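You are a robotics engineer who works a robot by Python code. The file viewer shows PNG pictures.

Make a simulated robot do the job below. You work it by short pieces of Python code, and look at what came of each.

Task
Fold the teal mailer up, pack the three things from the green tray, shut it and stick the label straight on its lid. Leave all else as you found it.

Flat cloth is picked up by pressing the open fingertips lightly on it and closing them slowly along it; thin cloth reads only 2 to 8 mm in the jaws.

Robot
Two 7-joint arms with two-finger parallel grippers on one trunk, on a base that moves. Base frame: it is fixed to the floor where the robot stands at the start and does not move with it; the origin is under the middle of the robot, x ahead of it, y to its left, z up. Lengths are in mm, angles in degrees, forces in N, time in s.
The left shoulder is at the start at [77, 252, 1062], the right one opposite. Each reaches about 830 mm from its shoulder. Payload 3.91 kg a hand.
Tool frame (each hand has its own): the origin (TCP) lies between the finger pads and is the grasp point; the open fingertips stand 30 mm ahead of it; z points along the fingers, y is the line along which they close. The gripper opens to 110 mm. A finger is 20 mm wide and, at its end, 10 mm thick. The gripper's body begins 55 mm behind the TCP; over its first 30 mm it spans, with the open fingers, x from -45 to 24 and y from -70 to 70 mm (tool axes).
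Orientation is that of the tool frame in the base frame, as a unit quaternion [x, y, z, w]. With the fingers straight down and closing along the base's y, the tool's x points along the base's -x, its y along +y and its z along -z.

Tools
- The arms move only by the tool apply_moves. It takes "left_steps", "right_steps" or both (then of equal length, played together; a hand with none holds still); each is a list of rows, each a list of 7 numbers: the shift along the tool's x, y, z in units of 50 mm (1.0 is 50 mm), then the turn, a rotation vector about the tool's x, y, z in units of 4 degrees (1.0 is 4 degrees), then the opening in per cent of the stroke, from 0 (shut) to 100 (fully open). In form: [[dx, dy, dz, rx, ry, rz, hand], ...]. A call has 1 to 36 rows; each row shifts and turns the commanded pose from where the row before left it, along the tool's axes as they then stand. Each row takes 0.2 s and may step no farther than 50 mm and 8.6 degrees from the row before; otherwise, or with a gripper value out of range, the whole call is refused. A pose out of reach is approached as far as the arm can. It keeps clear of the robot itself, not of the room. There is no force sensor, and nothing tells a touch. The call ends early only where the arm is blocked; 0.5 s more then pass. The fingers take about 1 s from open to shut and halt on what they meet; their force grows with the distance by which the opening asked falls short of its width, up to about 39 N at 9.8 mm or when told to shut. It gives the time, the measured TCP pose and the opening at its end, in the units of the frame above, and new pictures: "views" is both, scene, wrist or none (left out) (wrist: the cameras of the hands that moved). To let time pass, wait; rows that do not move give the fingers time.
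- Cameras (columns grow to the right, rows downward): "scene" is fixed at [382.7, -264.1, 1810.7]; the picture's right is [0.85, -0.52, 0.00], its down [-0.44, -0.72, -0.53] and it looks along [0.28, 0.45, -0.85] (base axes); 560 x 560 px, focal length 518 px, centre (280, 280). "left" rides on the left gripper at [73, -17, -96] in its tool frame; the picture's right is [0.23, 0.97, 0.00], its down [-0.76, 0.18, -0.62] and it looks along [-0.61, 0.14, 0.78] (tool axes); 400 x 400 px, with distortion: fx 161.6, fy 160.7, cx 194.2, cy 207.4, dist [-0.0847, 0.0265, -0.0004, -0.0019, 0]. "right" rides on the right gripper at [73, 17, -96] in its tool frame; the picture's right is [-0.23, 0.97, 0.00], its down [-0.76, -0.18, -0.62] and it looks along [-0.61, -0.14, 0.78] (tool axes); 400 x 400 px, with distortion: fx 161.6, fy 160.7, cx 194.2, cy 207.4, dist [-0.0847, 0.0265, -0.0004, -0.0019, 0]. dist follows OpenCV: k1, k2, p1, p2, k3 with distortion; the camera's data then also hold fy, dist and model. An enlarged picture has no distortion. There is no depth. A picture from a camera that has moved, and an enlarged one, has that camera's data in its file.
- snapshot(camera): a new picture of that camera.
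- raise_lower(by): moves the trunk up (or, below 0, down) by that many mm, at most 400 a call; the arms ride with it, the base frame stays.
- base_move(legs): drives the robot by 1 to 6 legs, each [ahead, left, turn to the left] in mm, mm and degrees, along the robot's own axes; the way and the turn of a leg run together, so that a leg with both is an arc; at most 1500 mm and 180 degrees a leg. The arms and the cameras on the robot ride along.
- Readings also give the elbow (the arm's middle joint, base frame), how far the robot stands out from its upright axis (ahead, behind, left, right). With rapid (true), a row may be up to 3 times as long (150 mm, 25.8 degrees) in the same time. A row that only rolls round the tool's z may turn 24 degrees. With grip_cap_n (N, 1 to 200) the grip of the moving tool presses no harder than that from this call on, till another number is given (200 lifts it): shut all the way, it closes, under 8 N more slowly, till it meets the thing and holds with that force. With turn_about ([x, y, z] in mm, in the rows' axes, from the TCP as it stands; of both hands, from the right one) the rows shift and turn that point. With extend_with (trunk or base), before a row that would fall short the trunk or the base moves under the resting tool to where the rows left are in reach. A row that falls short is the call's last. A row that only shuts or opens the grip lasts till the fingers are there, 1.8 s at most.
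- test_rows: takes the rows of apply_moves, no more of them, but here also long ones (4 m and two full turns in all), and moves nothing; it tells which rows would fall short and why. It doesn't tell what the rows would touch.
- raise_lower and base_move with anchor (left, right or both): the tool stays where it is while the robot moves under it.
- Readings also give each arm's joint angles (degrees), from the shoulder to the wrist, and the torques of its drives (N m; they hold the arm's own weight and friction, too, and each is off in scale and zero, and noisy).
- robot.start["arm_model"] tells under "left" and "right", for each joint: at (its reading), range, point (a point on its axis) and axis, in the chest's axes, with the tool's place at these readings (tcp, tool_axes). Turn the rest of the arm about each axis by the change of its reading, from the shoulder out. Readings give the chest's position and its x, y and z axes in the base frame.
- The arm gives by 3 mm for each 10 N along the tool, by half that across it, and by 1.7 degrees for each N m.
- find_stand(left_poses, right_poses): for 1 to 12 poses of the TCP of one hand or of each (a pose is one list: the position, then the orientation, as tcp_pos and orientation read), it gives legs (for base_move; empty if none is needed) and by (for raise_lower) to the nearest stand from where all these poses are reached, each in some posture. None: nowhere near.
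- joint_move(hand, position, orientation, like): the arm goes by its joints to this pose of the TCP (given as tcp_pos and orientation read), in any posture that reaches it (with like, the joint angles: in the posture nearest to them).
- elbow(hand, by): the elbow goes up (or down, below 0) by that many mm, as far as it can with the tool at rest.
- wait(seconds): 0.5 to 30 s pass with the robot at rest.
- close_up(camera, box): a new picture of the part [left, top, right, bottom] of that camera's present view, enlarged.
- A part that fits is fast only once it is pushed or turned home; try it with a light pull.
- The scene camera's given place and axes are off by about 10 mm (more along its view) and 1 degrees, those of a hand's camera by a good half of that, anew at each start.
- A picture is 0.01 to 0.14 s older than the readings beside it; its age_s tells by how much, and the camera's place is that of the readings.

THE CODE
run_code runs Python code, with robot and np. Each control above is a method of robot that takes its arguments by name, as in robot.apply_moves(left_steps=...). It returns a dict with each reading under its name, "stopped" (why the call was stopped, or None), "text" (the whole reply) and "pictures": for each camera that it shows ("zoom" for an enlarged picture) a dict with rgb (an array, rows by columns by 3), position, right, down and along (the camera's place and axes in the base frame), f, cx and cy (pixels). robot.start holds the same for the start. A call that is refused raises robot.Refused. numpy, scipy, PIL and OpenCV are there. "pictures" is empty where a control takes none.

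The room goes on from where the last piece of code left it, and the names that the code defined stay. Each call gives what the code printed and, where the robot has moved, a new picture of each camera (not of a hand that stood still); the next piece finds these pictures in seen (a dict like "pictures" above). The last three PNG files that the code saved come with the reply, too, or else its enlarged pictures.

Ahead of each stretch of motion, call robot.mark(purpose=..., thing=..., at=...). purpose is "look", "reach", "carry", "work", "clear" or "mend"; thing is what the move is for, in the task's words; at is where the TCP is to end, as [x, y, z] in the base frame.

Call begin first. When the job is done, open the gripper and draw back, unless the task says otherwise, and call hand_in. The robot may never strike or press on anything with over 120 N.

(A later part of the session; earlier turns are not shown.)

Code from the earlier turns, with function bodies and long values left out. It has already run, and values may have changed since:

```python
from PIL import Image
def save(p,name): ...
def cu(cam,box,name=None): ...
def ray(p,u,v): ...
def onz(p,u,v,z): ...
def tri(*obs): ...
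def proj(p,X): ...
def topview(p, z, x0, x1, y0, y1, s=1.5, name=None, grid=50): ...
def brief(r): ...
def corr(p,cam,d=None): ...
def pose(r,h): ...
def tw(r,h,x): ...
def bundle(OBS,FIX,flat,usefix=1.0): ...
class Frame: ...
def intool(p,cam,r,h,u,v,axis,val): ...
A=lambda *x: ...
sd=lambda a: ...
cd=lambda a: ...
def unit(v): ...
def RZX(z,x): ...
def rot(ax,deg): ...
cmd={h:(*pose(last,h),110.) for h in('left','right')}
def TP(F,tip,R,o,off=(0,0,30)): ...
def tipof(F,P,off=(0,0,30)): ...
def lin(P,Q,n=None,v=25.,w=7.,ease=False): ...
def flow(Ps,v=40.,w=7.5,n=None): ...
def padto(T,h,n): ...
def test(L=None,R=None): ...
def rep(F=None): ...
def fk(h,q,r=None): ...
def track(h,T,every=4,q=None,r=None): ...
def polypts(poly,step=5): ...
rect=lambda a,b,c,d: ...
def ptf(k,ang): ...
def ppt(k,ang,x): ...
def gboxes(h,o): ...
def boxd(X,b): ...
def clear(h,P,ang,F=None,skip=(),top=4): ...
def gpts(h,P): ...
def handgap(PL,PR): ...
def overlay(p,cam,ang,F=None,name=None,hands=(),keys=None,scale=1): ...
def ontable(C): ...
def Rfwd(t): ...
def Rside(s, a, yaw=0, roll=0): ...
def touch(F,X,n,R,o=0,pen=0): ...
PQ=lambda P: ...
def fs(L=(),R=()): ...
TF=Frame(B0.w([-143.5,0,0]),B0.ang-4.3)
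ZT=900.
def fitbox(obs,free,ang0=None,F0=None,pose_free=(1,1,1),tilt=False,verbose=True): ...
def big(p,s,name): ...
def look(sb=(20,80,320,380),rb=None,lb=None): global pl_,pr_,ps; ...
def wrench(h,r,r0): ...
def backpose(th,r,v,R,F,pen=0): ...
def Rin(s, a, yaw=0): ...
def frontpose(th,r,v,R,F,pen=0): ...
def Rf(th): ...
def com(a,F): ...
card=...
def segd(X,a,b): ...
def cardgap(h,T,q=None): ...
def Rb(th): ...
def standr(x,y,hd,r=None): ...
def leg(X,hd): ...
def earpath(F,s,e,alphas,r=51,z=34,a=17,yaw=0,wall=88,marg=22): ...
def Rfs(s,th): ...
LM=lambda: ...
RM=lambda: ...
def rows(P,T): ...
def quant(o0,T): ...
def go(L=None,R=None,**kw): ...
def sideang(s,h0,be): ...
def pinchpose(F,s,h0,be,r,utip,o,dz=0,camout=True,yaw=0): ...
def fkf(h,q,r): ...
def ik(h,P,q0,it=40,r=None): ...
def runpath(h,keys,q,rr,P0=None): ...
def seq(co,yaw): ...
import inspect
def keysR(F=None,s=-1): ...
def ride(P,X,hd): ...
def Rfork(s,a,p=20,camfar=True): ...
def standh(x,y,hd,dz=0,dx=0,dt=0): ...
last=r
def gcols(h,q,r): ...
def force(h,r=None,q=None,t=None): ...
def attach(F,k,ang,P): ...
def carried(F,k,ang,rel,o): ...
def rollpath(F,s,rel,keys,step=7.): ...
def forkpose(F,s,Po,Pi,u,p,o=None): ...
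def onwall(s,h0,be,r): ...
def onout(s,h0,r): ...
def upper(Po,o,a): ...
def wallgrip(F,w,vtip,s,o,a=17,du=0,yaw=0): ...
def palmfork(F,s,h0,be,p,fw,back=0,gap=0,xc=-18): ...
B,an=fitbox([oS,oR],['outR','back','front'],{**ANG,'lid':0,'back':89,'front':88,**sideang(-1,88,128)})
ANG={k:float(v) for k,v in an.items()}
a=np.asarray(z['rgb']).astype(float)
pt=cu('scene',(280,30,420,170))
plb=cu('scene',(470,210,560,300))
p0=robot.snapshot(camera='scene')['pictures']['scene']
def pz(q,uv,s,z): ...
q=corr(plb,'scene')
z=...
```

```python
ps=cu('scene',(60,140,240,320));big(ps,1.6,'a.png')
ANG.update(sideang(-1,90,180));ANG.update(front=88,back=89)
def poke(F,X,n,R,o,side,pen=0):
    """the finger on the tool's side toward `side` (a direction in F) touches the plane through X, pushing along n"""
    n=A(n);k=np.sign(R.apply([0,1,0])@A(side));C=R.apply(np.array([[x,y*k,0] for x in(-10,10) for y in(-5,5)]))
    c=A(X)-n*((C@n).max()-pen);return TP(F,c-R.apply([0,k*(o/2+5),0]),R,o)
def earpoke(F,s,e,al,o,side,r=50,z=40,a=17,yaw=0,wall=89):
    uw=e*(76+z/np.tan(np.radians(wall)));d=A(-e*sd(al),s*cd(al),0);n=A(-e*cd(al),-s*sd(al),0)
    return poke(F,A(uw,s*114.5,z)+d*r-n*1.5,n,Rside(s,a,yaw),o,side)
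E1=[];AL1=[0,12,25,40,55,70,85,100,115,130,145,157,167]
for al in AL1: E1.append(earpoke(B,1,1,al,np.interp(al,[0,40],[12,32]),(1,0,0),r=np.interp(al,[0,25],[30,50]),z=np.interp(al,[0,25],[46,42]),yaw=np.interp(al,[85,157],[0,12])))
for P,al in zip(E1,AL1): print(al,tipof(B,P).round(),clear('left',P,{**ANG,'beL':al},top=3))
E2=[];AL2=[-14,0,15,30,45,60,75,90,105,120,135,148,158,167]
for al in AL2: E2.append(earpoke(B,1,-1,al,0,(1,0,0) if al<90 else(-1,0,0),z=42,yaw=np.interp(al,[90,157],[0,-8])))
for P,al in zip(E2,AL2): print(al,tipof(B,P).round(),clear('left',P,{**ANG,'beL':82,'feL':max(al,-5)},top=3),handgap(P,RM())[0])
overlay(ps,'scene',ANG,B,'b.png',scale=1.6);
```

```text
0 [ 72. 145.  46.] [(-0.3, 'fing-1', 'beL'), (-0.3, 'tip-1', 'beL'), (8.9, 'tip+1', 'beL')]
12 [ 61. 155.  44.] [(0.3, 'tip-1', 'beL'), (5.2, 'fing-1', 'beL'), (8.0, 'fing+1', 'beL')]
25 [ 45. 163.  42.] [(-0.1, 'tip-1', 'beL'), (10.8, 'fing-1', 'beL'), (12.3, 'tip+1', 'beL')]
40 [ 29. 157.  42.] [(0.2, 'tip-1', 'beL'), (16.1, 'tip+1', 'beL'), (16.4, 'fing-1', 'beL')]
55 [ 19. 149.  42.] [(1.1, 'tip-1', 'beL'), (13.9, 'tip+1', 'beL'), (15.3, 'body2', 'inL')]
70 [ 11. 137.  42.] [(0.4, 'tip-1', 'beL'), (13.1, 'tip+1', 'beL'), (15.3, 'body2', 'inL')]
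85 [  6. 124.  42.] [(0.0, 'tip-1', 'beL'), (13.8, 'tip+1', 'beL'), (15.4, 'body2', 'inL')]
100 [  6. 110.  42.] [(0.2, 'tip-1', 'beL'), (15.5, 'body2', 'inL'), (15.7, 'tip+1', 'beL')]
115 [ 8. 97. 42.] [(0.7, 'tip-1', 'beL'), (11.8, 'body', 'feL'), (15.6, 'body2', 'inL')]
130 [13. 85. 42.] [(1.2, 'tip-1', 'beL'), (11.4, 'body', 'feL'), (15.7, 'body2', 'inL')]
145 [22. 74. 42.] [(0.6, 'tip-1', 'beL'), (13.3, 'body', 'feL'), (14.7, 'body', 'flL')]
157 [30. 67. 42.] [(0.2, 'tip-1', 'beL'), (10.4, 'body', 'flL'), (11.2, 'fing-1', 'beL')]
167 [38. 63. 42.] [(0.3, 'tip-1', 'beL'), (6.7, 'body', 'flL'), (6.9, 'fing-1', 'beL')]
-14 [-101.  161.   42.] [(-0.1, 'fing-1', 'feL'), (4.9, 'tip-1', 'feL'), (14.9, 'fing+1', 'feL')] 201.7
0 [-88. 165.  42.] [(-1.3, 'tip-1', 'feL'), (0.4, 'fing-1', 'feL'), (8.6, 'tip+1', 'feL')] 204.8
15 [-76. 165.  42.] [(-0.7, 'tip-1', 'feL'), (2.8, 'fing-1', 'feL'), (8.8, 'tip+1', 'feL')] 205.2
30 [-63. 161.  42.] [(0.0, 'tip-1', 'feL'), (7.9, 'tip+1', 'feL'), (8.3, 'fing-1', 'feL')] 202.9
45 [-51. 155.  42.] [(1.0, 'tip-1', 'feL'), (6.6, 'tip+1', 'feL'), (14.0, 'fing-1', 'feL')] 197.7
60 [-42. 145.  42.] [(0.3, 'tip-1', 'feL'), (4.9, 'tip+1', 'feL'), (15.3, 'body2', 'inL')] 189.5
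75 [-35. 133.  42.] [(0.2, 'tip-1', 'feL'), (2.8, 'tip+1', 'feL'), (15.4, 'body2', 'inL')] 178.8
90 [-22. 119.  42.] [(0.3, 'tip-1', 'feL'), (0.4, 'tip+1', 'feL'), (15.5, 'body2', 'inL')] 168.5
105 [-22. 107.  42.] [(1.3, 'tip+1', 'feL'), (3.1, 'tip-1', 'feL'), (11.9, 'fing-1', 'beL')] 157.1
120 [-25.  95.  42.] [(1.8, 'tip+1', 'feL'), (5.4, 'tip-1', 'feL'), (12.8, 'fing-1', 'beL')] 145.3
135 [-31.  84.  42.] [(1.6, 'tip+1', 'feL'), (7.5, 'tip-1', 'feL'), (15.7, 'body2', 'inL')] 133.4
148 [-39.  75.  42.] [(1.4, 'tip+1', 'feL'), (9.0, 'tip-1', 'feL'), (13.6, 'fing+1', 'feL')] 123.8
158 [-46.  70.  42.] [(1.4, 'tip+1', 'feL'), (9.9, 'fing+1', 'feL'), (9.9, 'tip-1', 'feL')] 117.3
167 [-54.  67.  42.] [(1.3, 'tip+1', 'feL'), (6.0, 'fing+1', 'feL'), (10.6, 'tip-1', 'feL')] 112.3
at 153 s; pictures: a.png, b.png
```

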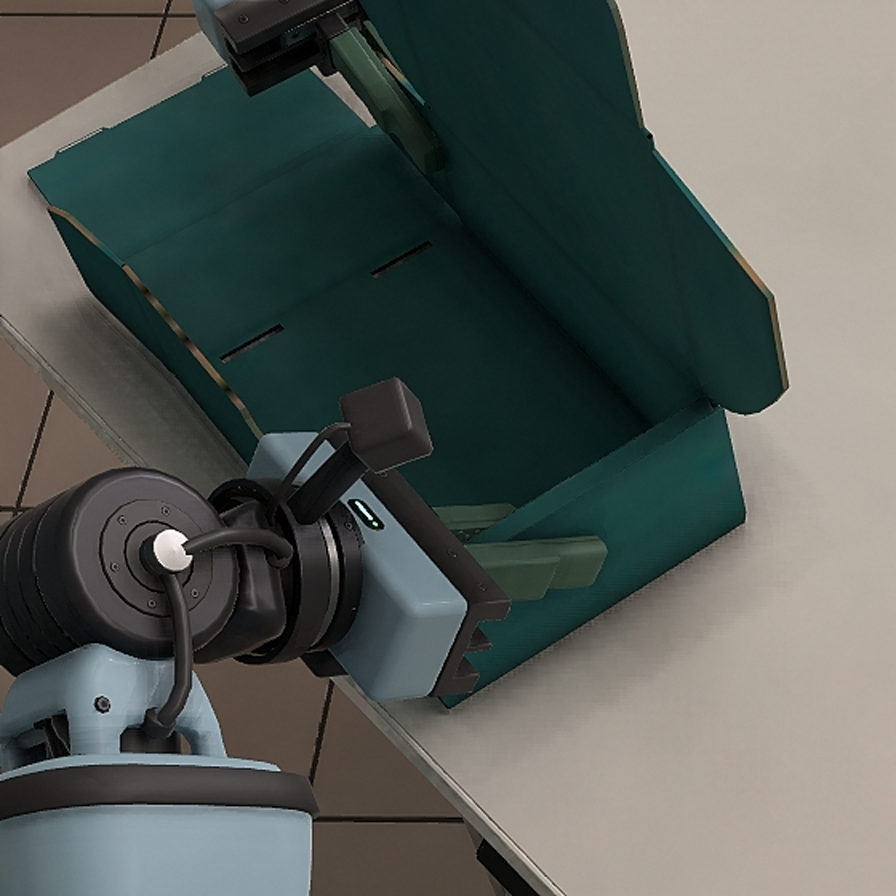

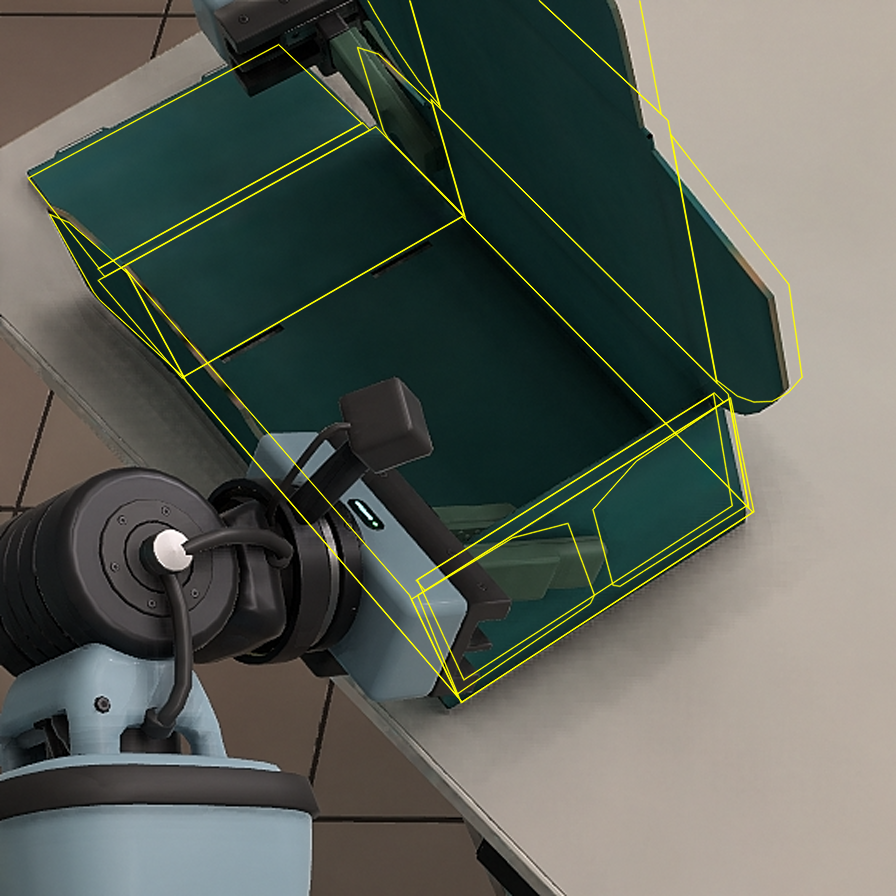

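```python
oS=('scene',ps,1.6,{('outR',76.5,-117.5,-2.5):(746,520),('outR',-76.5,-117.5,-2.5):(451,710),'J':(48,207),'FL':(124,263),'H':(27,171),'TR':(647,133),'D':(401,258),'C':(252,343),'Q':(771,294),'I2':(373,126),'R':(724,409)})
B,an=fitbox([oS],['outR','back','front'],{**ANG,'lid':0});ANG={k:float(v) for k,v in an.items()}
print(tipof(B,RM()),tipof(B,LM()))
AL1=[0,12,25,40,55,70,85,100,115,130,145,156,165]
E1=[earpoke(B,1,1,al,np.interp(al,[0,40],[12,32]),(1,0,0),r=np.interp(al,[0,25],[30,50]),z=np.interp(al,[0,25],[46,42]),yaw=np.interp(al,[85,157],[0,13])) for al in AL1]
P0=(cmd['left'][0]+B.R.apply([0,4,0]),cmd['left'][1],10.)
Pout=(E1[-1][0]+B.R.apply([-22,50,2]),E1[-1][1],28.)
Pout2=TP(B,[-8,205,46],Rside(1,17,5),14)
TL=[P0]+flow([P0]+E1,v=16,w=6)+flow([E1[-1],Pout,Pout2],v=35)
print(len(TL),test(L=TL))
print([clear('left',P,{**ANG,'beL':165},skip=[('tip','beL'),('fing','beL')],top=1)[0] for P in TL[8::2]])
robot.mark(purpose='work',thing='back left ear of the teal mailer',at=[float(v) for v in E1[-1][0]])
go(L=TL)
print(force('left'),force('right'))
look(sb=(50,120,230,300),lb=(80,30,380,330))
```

```text
s ('outR', 76.5, -117.5, -2.5) 0.6; s ('outR', -76.5, -117.5, -2.5) 1.7; s J 1.1; s FL 0.5; s H 0.7; s TR 1.1; s D 0.9; s C 0.4; s Q 1.5; s I2 0.9; s R 0.3; 
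frame in TF [108.2  23.4   0. ] yaw -4.18 dz,pitch,roll [-0. -0.  0.] {'back': 89.6, 'front': 89.1, 'lid': 0.0, 'flR': 0.0, 'flL': 0.7, 'beL': 0.0, 'beR': 90.0, 'outR': 86.9, 'outL': 0.4, 'feL': -5.2, 'feR': 90.0, 'spR': 90.0, 'inR': 90.0}
[   2.5 -114.9   40.8] [ 77.39 106.43  48.47]
22 every row is in reach
[(15.3, 'body2', 'inL'), (15.5, 'body2', 'inL'), (9.8, 'body', 'feL'), (12.1, 'body', 'flL'), (12.3, 'body', 'feL'), (14.9, 'body', 'feL'), (23.0, 'body2', 'table')]
left tip [ -7.5 205.2  44.7] err [ 0.5  0.2 -1.4] rot [-0.2 -0.4 -0.1] open 14.1 J [ 99  83 -72  90 -19  59 -87] elb [-318.  517.  139.]
right tip [   2.7 -115.    40.5] err [1.  0.2 1.6] rot [-0.2 -0.3  0.1] open 8.2 J [ 105    4  -65   89   28  -80 -128] elb [-349. -346.   68.]
t 158.7 chest [-76.1, 431.9, 1070.6]
(array([ 2.2,  0.8, -2.7]), array([ 2.31, -0.08, -0.23,  1.48, -0.  , -0.06,  0.22])) (array([-0.8,  1. ,  3.7]), array([-1.98,  1.42, -1.67, -0.72, -0.17, -0.02,  0.12]))
at 159 s; pictures: scene, left, a.png, c.png
```

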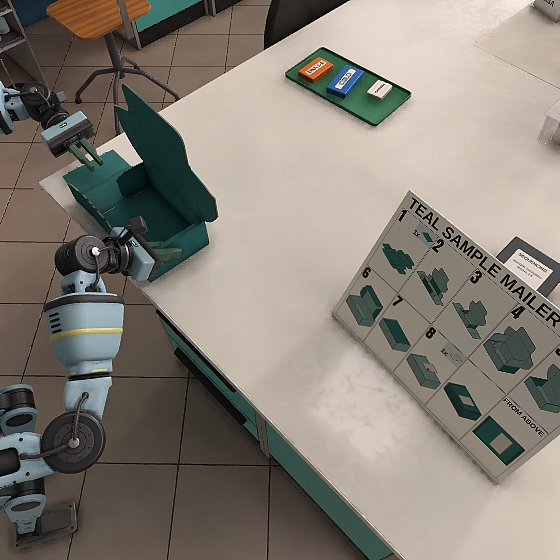

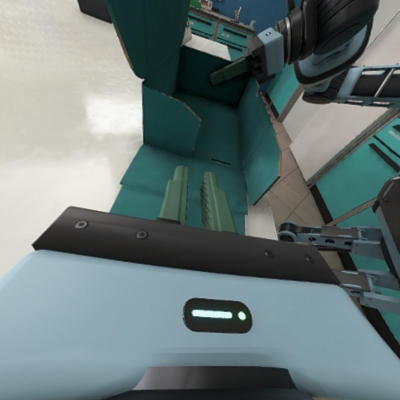

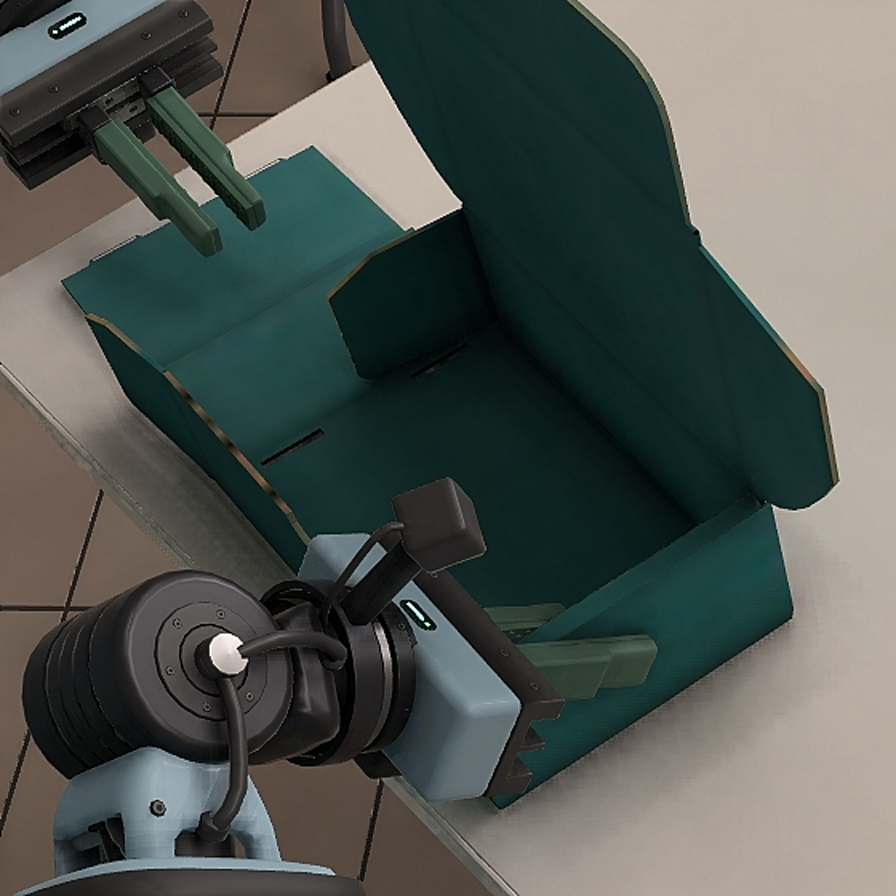

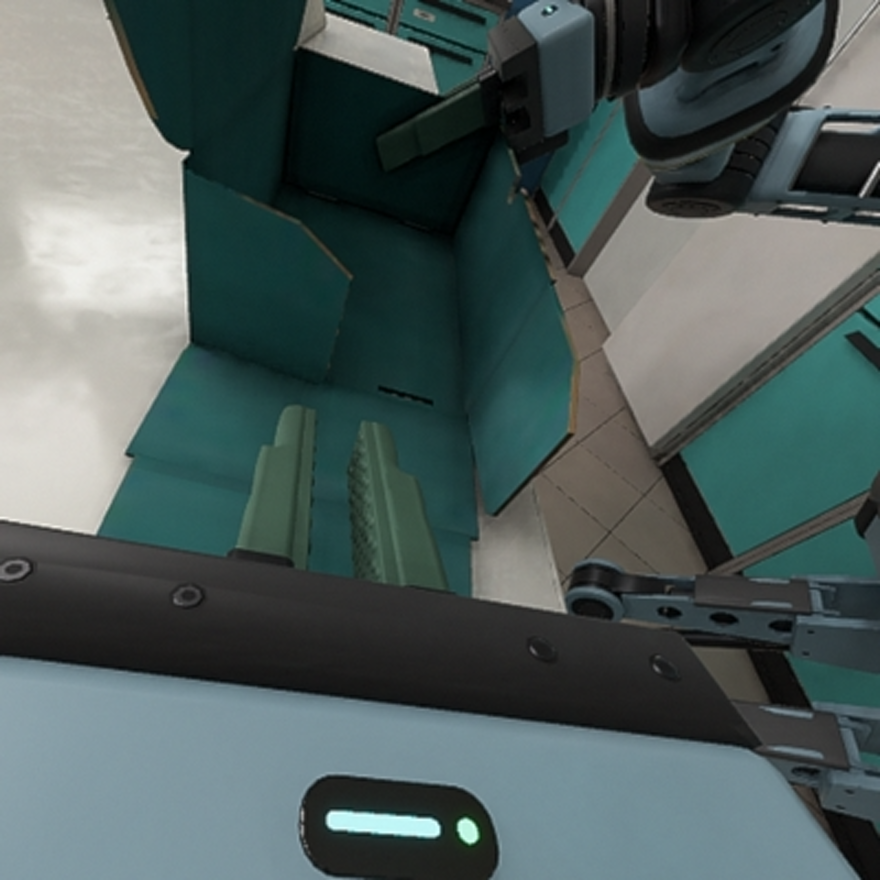

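```python
AL2=[-17,0,15,30,45,60,75,90,105,120,135,148,158,166]
E2=[earpoke(B,1,-1,al,0,(1,0,0) if al<88 else(-1,0,0),z=42,yaw=np.interp(al,[90,157],[0,-8])) for al in AL2]
Pa=TP(B,[-75,206,44],Rside(1,17),0);Pb=TP(B,[-108,195,42],Rside(1,17),0)
Pout=(E2[-1][0]+B.R.apply([20,50,2]),E2[-1][1],0.);Pout2=TP(B,[-38,185,50],Rside(1,17,0),0)
TL=flow([cmd['left'],Pa,Pb,E2[0]],v=35)+flow(E2,v=17,w=6)+flow([E2[-1],Pout,Pout2],v=35)
print(len(TL),test(L=TL));print([clear('left',P,{**ANG,'beL':85},top=1)[0] for P in TL[:6]])
robot.mark(purpose='work',thing='front left ear of the teal mailer',at=[float(v) for v in E2[-1][0]])
go(L=TL)
print(force('left'),force('right'))
look(sb=(50,120,230,300),lb=(80,30,380,330))
B2=Frame(B.c+B.R.apply([-18,0,0]),B.ang+2)
KL=keysR(B2,1);KL=[pinchpose(B2,1,10,0,48,-100,30)]+[pinchpose(B2,1,h,b,48,-45,0) for h,b in((10,0),(5,75),(5,145),(45,84),(88,60))]+[pinchpose(B2,1,88,60,48,-100,30)]
KL+=[forkpose(B2,1,(190,35),upper((190,35),110,30),-15,70),forkpose(B2,1,onout(1,88,45),upper(onout(1,88,45),90,36),0,70),forkpose(B2,1,(119,31),(109.5,31),-5,52)]
Rh=(B2.w(B.l(cmd['right'][0])),B2.R*B.R.inv()*cmd['right'][1],0.)
for (x,y,dh) in [(-625,25,15),(-640,25,10),(-660,25,10),(-660,0,15),(-680,25,5),(-660,60,10),(-640,60,15)]:
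    X=B2.w([x,y,0]);hd=B2.ang+dh;rr=standr(X[0],X[1],hd)
    qr,er,_=ik('right',Rh,A(last['right_joint angles']),60,rr)
    P0=ride(cmd['left'],X,hd)
    w,out=runpath('left',KL,A(last['left_joint angles']),rr,P0)
    print((x,y,dh),'R',qr.round(0),round(er,1),'L worst',round(w,1),'start tip',tipof(B2,P0).round(0),np.round(leg(X,hd)))
    for o in out[:1]+out[3:4]+out[5:7]+out[-1:]: print('      ',o)
```

```text
23 every row is in reach
[(22.9, 'body2', 'table'), (22.2, 'body2', 'table'), (15.7, 'tip+1', 'feL'), (14.1, 'tip-1', 'feL'), (14.2, 'tip-1', 'feL'), (3.2, 'fing-1', 'feL')]
left tip [-37.9 184.2  47.6] err [-0.1 -0.8 -2.6] rot [-0.3 -0.6  0.2] open 0.1 J [100  84 -74  94 -19  60 -87] elb [-318.  519.  144.]
right tip [   2.5 -115.2   40.6] err [0.8 0.1 1.6] rot [-0.2 -0.4 -0. ] open 8.2 J [ 104    4  -65   89   28  -80 -128] elb [-349. -351.   72.]
t 163.7 chest [-75.5, 431.7, 1072.4]
(array([ 0.3,  1.5, -1.8]), array([ 2.27, -0.62, -0.5 ,  0.7 , -0.13,  0.03,  0.22])) (array([-0.4,  1.3,  4. ]), array([-2.23,  1.64, -1.73, -0.73, -0.14, -0.04,  0.09]))
(-625, 25, 15) R [  96.   57.  -56.  130.   35.  -95. -108.] 0.0 L worst 0.0 start tip [-220.  500.   50.] [ -3. -18.  36.]
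       [  33  -12  -17  129   -4  -43 -108]
       [  93   20  -83  115  -24  -76 -158]
       [ 109    7  -87  111  -12  -88 -154]
       [ 112    7  -91  121  -11  -99 -151]
       [ 103    4  -66   95   25  -88 -122]
(-640, 25, 10) R [  95.   46.  -54.  122.   31.  -94. -115.] 0.0 L worst 758.1 start tip [-195.  463.   50.] [-17. -19.  31.]
       [ 128   37 -126  131  160   87 -163]
       [ 170  -23 -147  135  164   54 -172]
       [ 170  -18 -120  140  164   21 -172]
       [ 170  -13 -116  140  164    5 -163]
       [ 170  -23 -147  101  164    2 -130]
(-660, 25, 10) R [  95.   45.  -53.  118.   31.  -92. -118.] 0.0 L worst 0.0 start tip [-215.  463.   50.] [-37. -21.  31.]
       [  36  -13  -11  127   -2  -43 -110]
       [  92   24  -79  113  -24  -74 -159]
       [ 108   12  -85  108  -12  -86 -155]
       [ 111   13  -90  119  -11  -96 -151]
       [ 105    9  -65   92   26  -86 -122]
(-660, 0, 15) R [  96.   50.  -55.  121.   32.  -94. -112.] 0.0 L worst 0.0 start tip [-255.  475.   50.] [-37. -45.  36.]
       [  40   -7  -15  123   -1  -42 -104]
       [  94   22  -80  109  -23  -69 -157]
       [ 109   10  -85  106  -11  -80 -154]
       [ 112   12  -90  117  -10  -91 -150]
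       [ 107    6  -68   88   29  -81 -123]
(-680, 25, 5) R [  98.   36.  -56.  108.   29.  -88. -122.] 0.0 L worst 778.0 start tip [-199.  423.   50.] [-56. -26.  26.]
       [ 128   43 -125  128  160   83 -163]
       [ 170  -23 -147  137  164   48 -172]
       [ 170  -23 -132  140  164   24 -172]
       [ 170  -15 -121  140  164    6 -165]
       [ 170  -23 -147  102  161    1 -130]
(-660, 60, 10) R [  93.   51.  -51.  120.   33.  -89. -120.] 0.0 L worst 0.0 start tip [-215.  498.   50.] [-41.  14.  31.]
       [  35  -16  -16  126  -10  -41 -107]
       [  93   19  -81  110  -24  -77 -158]
       [ 108    6  -85  104  -12  -87 -154]
       [ 111    6  -90  114  -11  -98 -151]
       [ 103    3  -64   88   22  -87 -122]
(-640, 60, 15) R [  88.   61.  -47.  128.   35.  -91. -115.] 0.0 L worst 0.0 start tip [-235.  535.   50.] [-20.  17.  36.]
       [  35  -13  -23  125  -13  -42 -101]
       [  95   14  -84  109  -24  -77 -157]
       [ 109    0  -87  103  -12  -87 -154]
       [ 112    1  -91  114  -10  -97 -151]
       [ 104   -2  -66   87   23  -87 -122]
at 164 s; pictures: scene, left, a.png, c.png
```

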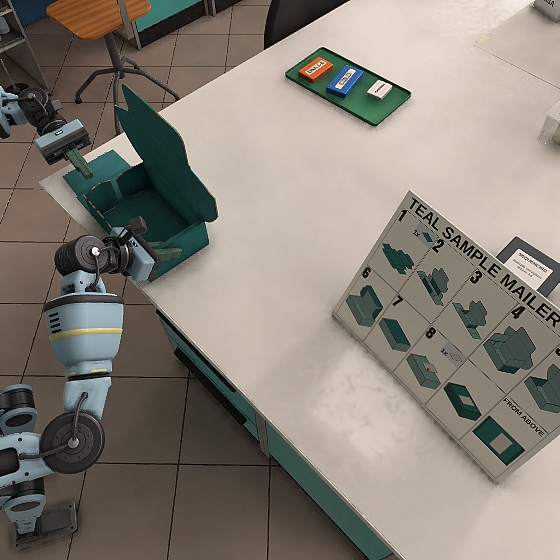

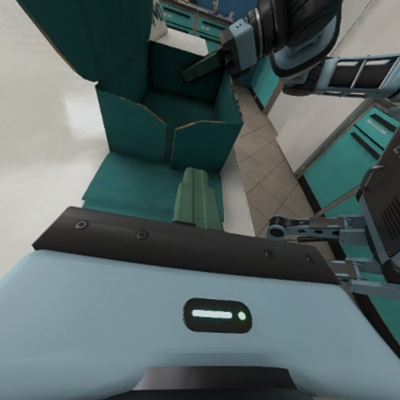

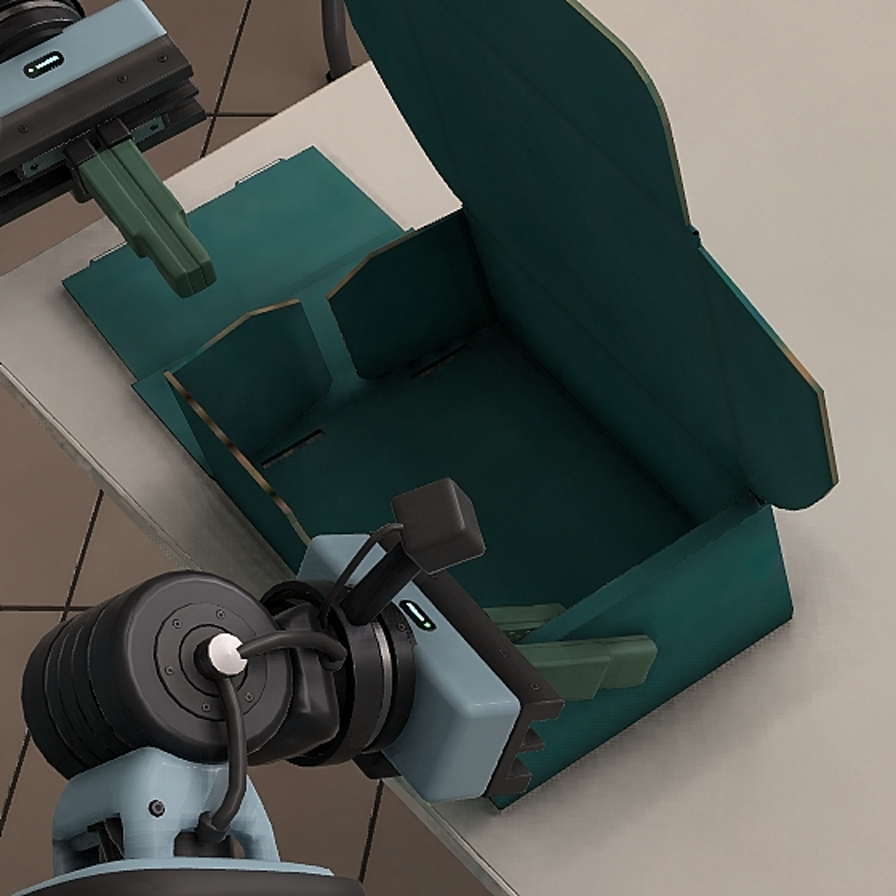

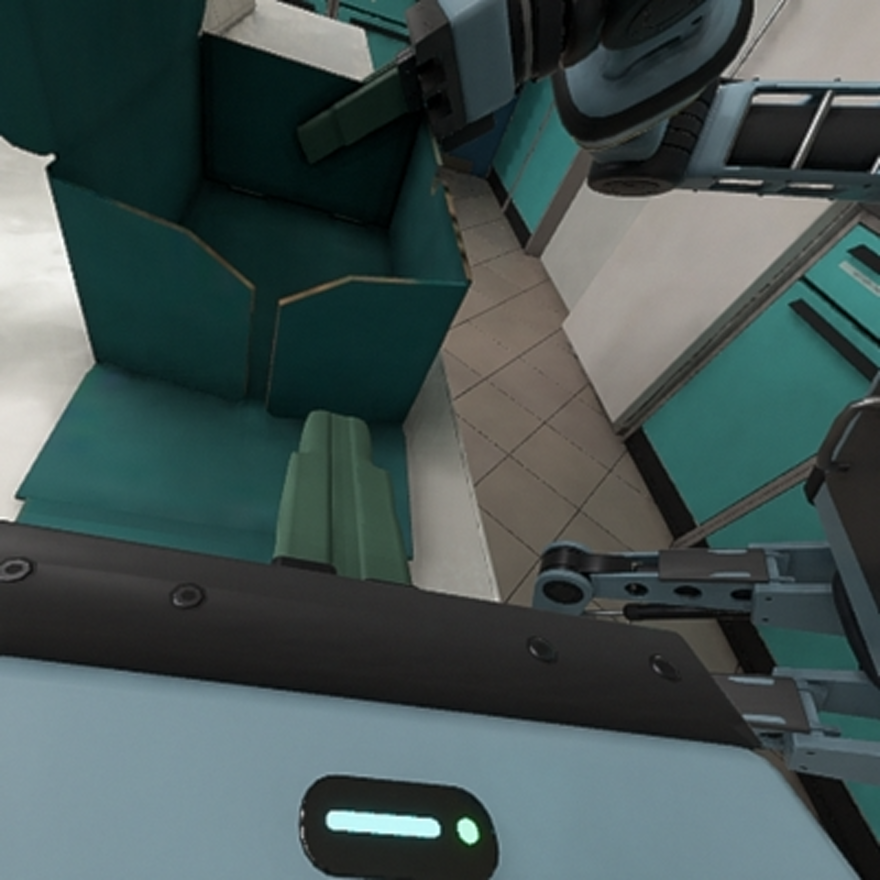

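```python
z=cu('left',(145,65,215,135));a=np.asarray(z['rgb']).astype(float);Image.fromarray(np.clip((a/255)**0.55*330,0,255).astype(np.uint8)).resize((900,900),Image.BICUBIC).save('a.png')
oS=('scene',ps,1.6,{('outR',76.5,-117.5,-2.5):(793,618),('outR',-76.5,-117.5,-2.5):(499,808),'J':(298,300),'S1':(330,298),'FL':(167,374),'H':(63,283),'U':(313,146),'TR':(694,232),'D':(441,360),'C':(294,447),'Q':(819,391),'I':(133,383),'R':(772,507)})
B,an=fitbox([oS],['outR','back','front','beL','feL','outL'],{**ANG,'beL':85,'feL':80});ANG={k:float(v) for k,v in an.items()}
overlay(z,'left',ANG,B,'b.png',scale=2.2,keys=['inR','base']);print(tipof(B,RM()))
```

```text
s ('outR', 76.5, -117.5, -2.5) 0.7; s ('outR', -76.5, -117.5, -2.5) 0.5; s J 0.7; s S1 0.2; s FL 1.4; s H 0.8; s U 0.6; s TR 1.1; s D 1.6; s C 1.1; s Q 1.2; s I 0.4; s R 0.3; 
frame in TF [105.7  23.6   0. ] yaw -3.06 dz,pitch,roll [ 0.  0. -0.] {'back': 89.7, 'front': 89.0, 'lid': 0.0, 'flR': 0.0, 'flL': 0.7, 'beL': 82.2, 'beR': 90.0, 'outR': 86.6, 'outL': 0.4, 'feL': 76.3, 'feR': 90.0, 'spR': 90.0, 'inR': 90.0}
[   2.79 -115.27   40.59]
at 164 s; pictures: a.png, b.png
```

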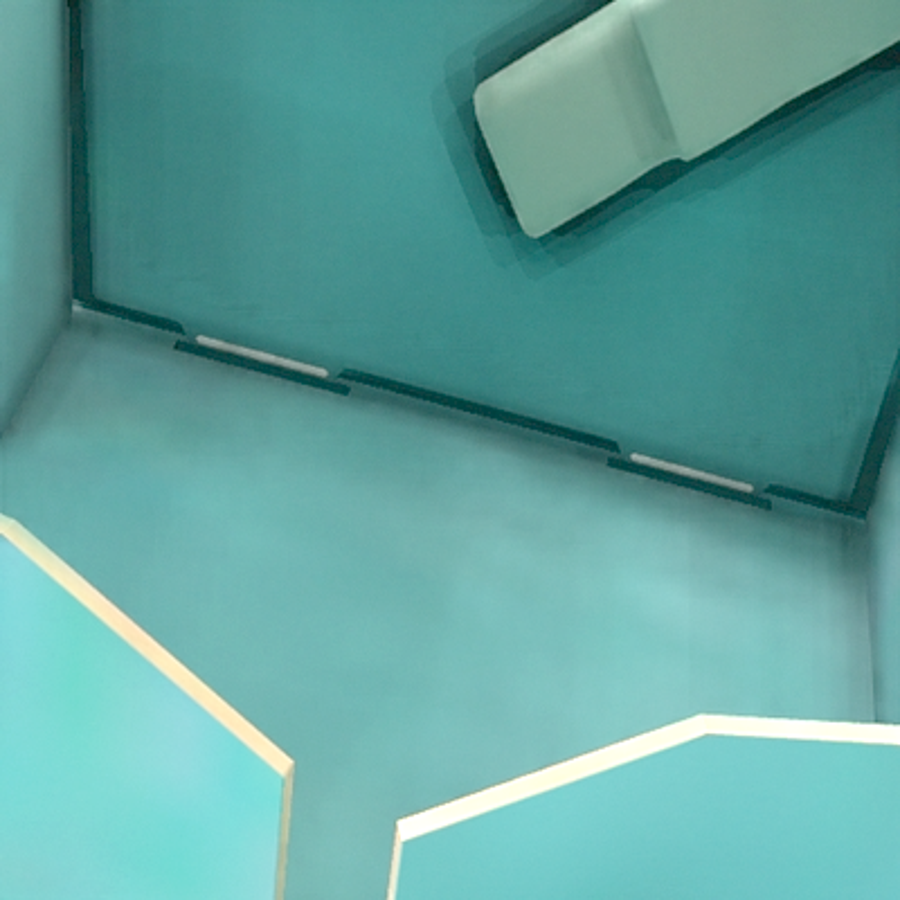

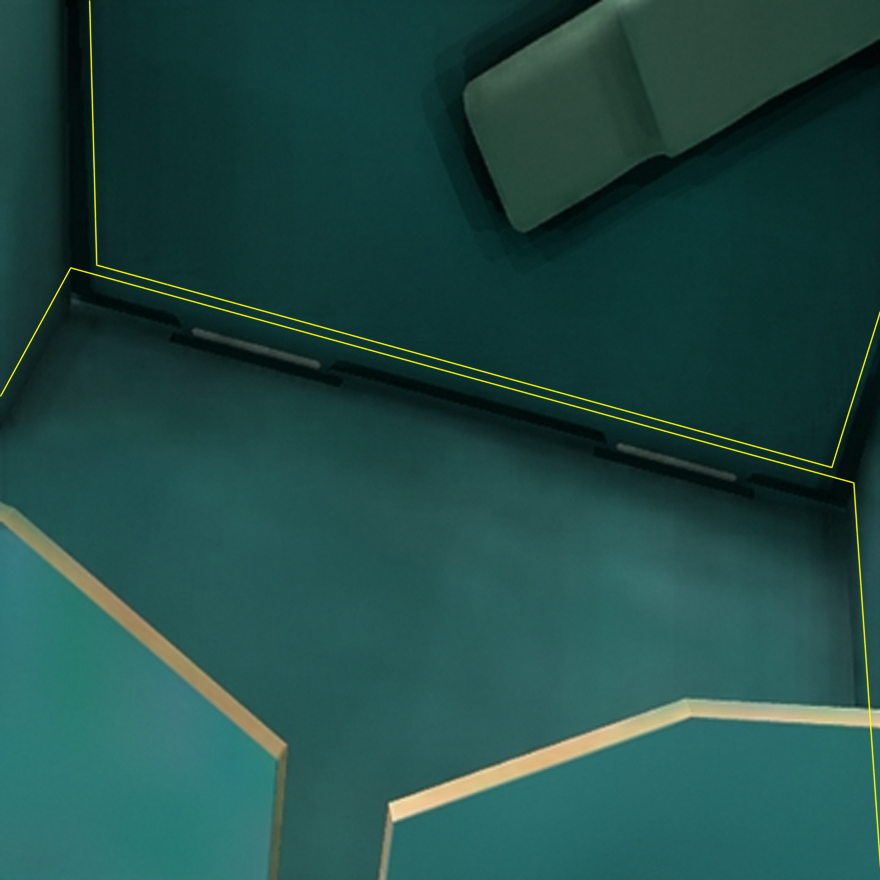

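```python
B2=Frame(B.c+B.R.apply([-18,0,0]),B.ang+1.5)
X=B2.w([-655,5,0]);hd=B2.ang+15;lg=leg(X,hd);print(lg)
robot.mark(purpose='reach',thing='left side wall of the teal mailer',at=[float(v) for v in pinchpose(B2,1,10,0,48,-45,0)[0]])
Rbefore=RM()
r=robot.base_move(legs=[lg],anchor='right');print(r['stopped']);last=r
cmd['left']=(LM()[0],LM()[1],0.);cmd['right']=(RM()[0],RM()[1],0.)
rep();print(last['robot x, y, heading'],B.R.inv().apply(RM()[0]-Rbefore[0]),force('right'))
look(sb=(50,120,230,300));pl_=robot.snapshot(camera='left')['pictures']['left'];big(pl_,2.2,'c.png')
overlay(ps,'scene',ANG,B,'b.png',scale=1.6);
```

```text
[-34.50923336448408, -47.02701039656263, 36.908015796735015]
None
left tip [-283.9  479.1   46.7] err [0. 0. 0.] rot [0. 0. 0.] open 0.1 J [100  84 -74  94 -19  60 -87] elb [-710.  585.  141.]
right tip [   3.3 -108.7   41.2] err [0. 0. 0.] rot [0. 0. 0.] open 8.2 J [  94   48  -51  119   29  -96 -114] elb [-247. -388.   57.]
t 169.4 chest [-109.2, 420.3, 1071.6]
[-157.9, 391.5, 27.1] [0.5  6.31 0.6 ] (array([-1.3,  0.5,  5.3]), array([-2.45,  0.32, -2.23, -1.17,  0.66, -0.56,  0.07]))
at 169 s; pictures: scene, right, left, a.png, c.png, b.png
```

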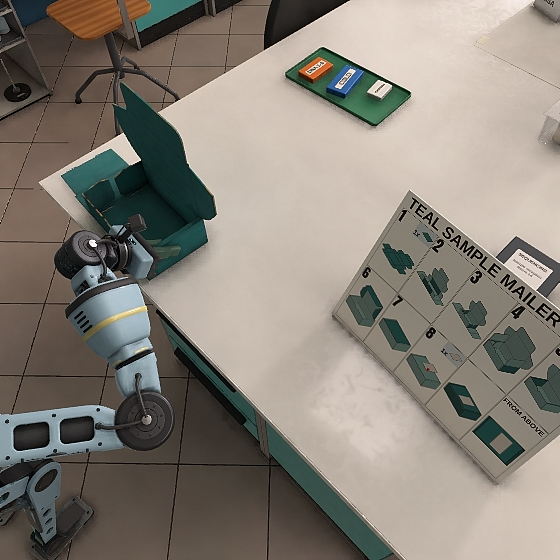

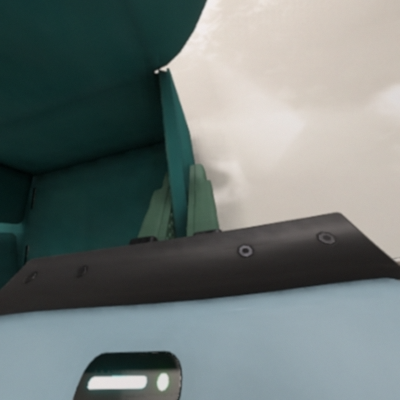

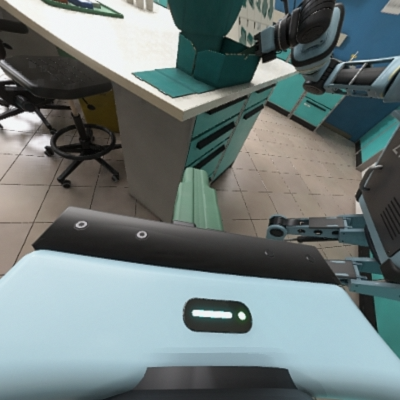

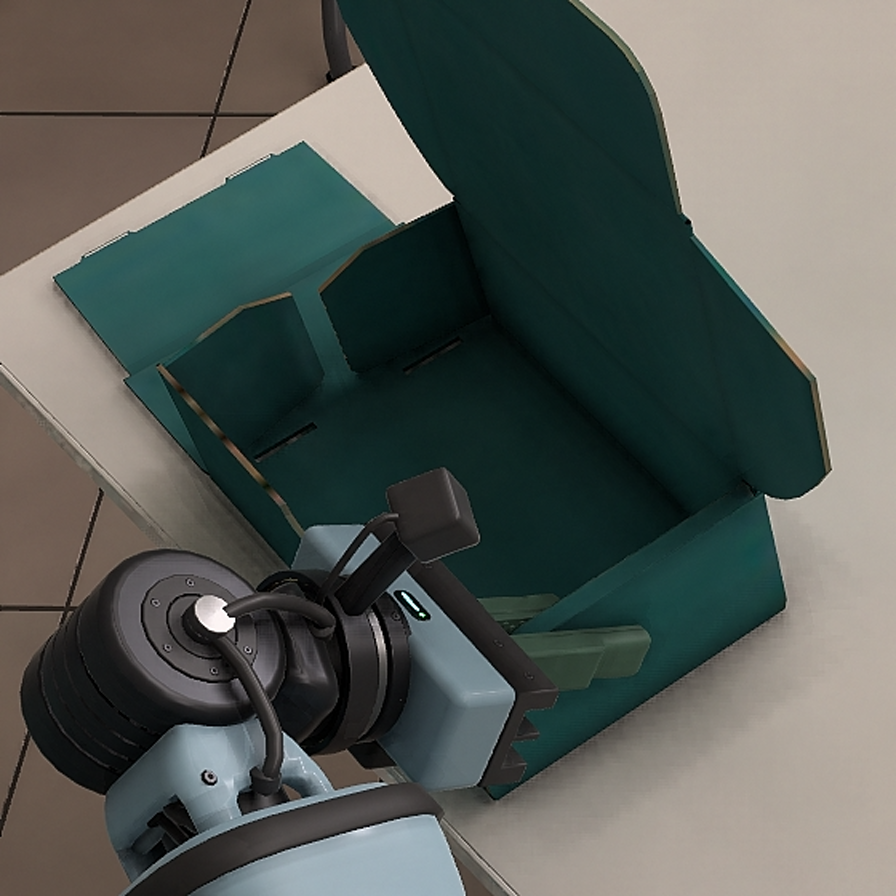

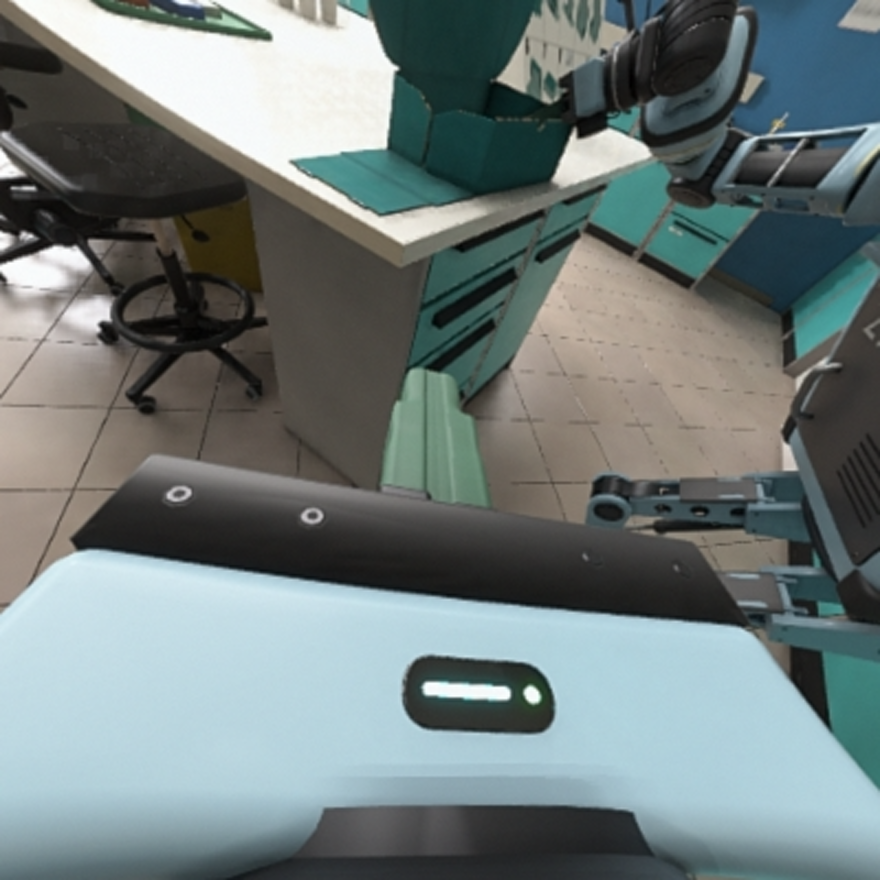

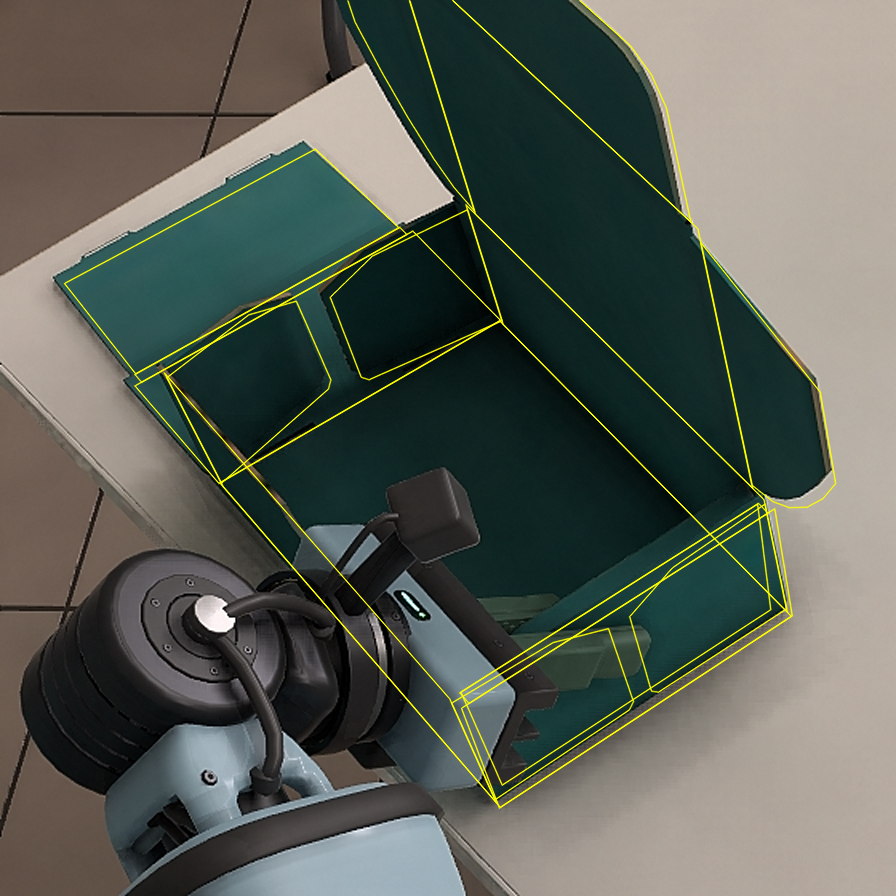

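```python
pl_side=pl_
oS=('scene',ps,1.6,{('outR',76.5,-117.5,-2.5):(787,607),('outR',-76.5,-117.5,-2.5):(496,801),'J':(290,294),'S1':(320,291),'FL':(159,366),'H':(53,278),'U':(303,142),'TR':(686,220),'D':(432,355),'C':(286,441),'Q':(813,378),'I':(124,379),'R':(766,495)})
B,an=fitbox([oS],['outR','back','front','beL','feL','outL'],ANG);ANG={k:float(v) for k,v in an.items()}
relR=(B.l(RM()[0]),B.R.inv()*RM()[1]);print(tipof(B,RM()),(B.R.inv()*RM()[1]).as_matrix().T.round(3))
B2=Frame(B.c+B.R.apply([-16,0,0]),B.ang+1.0)
def tiltT(t):
    R=rot([1,0,0],t);h=A(0,-119,-3);return (R,h-R.apply(h))
def holdR(F,t=0,dz=0):
    R,tt=tiltT(t);return (F.w(R.apply(relR[0])+tt+A(0,0,dz)),F.R*R*relR[1],0.)
def tilted(F,P,t):
    R,tt=tiltT(t);return (F.w(R.apply(F.l(P[0]))+tt),F.R*R*F.R.inv()*P[1],P[2])
Lpre=tilted(B2,pinchpose(B2,1,0,0,48,-95,30,dz=-2),5.5)
TL=flow([cmd['left'],Lpre],v=45,w=8)
TRr=lin(cmd['right'],holdR(B2,0,-1),n=3,ease=True)+lin(holdR(B2,0,-1),holdR(B2,5.5,-1),n=3,ease=True)
print(len(TL),test(L=TL,R=TRr));print([clear('left',P,{**ANG,'_T':tiltT(5.5)},B2,top=1)[0] for P in TL[::3]])
track('left',TL,every=3)
```

```text
s ('outR', 76.5, -117.5, -2.5) 0.5; s ('outR', -76.5, -117.5, -2.5) 0.7; s J 0.8; s S1 0.4; s FL 0.4; s H 0.2; s U 0.1; s TR 0.9; s D 1.1; s C 1.2; s Q 1.4; s I 0.4; s R 0.2; 
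frame in TF [106.2  29.4   0. ] yaw -2.48 dz,pitch,roll [ 0. -0. -0.] {'back': 89.7, 'front': 89.3, 'lid': 0.0, 'flR': 0.0, 'flL': 0.7, 'beL': 81.4, 'beR': 90.0, 'outR': 86.8, 'outL': 0.5, 'feL': 76.1, 'feR': 90.0, 'spR': 90.0, 'inR': 90.0}
[   1.9  -114.49   41.16] [[ 0.61 -0.    0.79]
 [-0.01 -1.    0.  ]
 [ 0.79 -0.01 -0.61]]
16 every row is in reach
[(257.6, 'tip-1', 'inL'), (208.4, 'tip+1', 'inL'), (150.4, 'tip+1', 'inL'), (93.6, 'tip+1', 'inL'), (50.0, 'tip-1', 'inL'), (9.1, 'tip-1', 'table')]
l 0 [ 99.  84. -74.  97. -16.  55. -85.] err 0.0 elbow [-704.  586.  139.] wrist [-402.  632.  101.]
l 3 [ 95.  82. -75. 106.  -2.  37. -83.] err 0.0 elbow [-699.  586.  131.] wrist [-397.  575.   70.]
l 6 [ 82.  77. -66. 116.  27.  16. -99.] err 0.0 elbow [-680.  583.  101.] wrist [-389.  497.   42.]
l 9 [  47.   47.  -21.  123.   42.  -16. -118.] err 0.0 elbow [-655.  504.  -63.] wrist [-377.  406.   26.]
l 12 [  43.   14.  -14.  125.   20.  -38. -109.] err 0.0 elbow [-606.  347. -156.] wrist [-358.  317.   24.]
l 15 [ 43.  -6. -17. 123.  -3. -44. -96.] err 0.0 elbow [-576.  240. -162.] wrist [-335.  243.   32.]
at 169 s; pictures: scene
```

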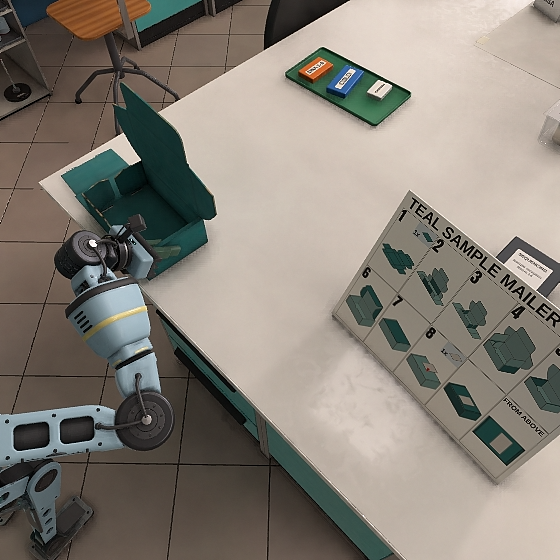

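```python
robot.mark(purpose='reach',thing='left side wall of the teal mailer',at=[float(v) for v in Lpre[0]])
go(L=TL,R=TRr)
print(force('left'),force('right'))
look(sb=(30,120,230,320),lb=(50,50,350,350))
overlay(pl_,'left',{**ANG,'_T':tiltT(5.5)},B2,'b.png',scale=2.2,hands=[('left',LM())],keys=['inL','outL','front','feL']);
```

```text
left tip [-115.9  248.    30.8] err [-0.6  0.9 -0.9] rot [ 0.1  0.4 -0.1] open 29.8 J [  42   -8  -15  123   -1  -45 -100] elb [-574.  227. -159.]
right tip [ -11.6 -119.5   40.7] err [ 0.4 -0.8  0.2] rot [-0.2 -0.1 -0.1] open 8.2 J [  90   51  -48  123   31  -93 -111] elb [-269. -406.   55.]
t 173.1 chest [-109.1, 420.1, 1071.8]
(array([-0.1,  0.4, -4.5]), array([ 2.87,  0.13, -0.85,  2.16,  0.08,  0.15,  0.16])) (array([-1.1,  0.7,  4.9]), array([-2.11,  0.76, -2.49, -0.86,  0.37, -0.02,  0.05]))
at 173 s; pictures: scene, right, left, a.png, c.png, b.png
```

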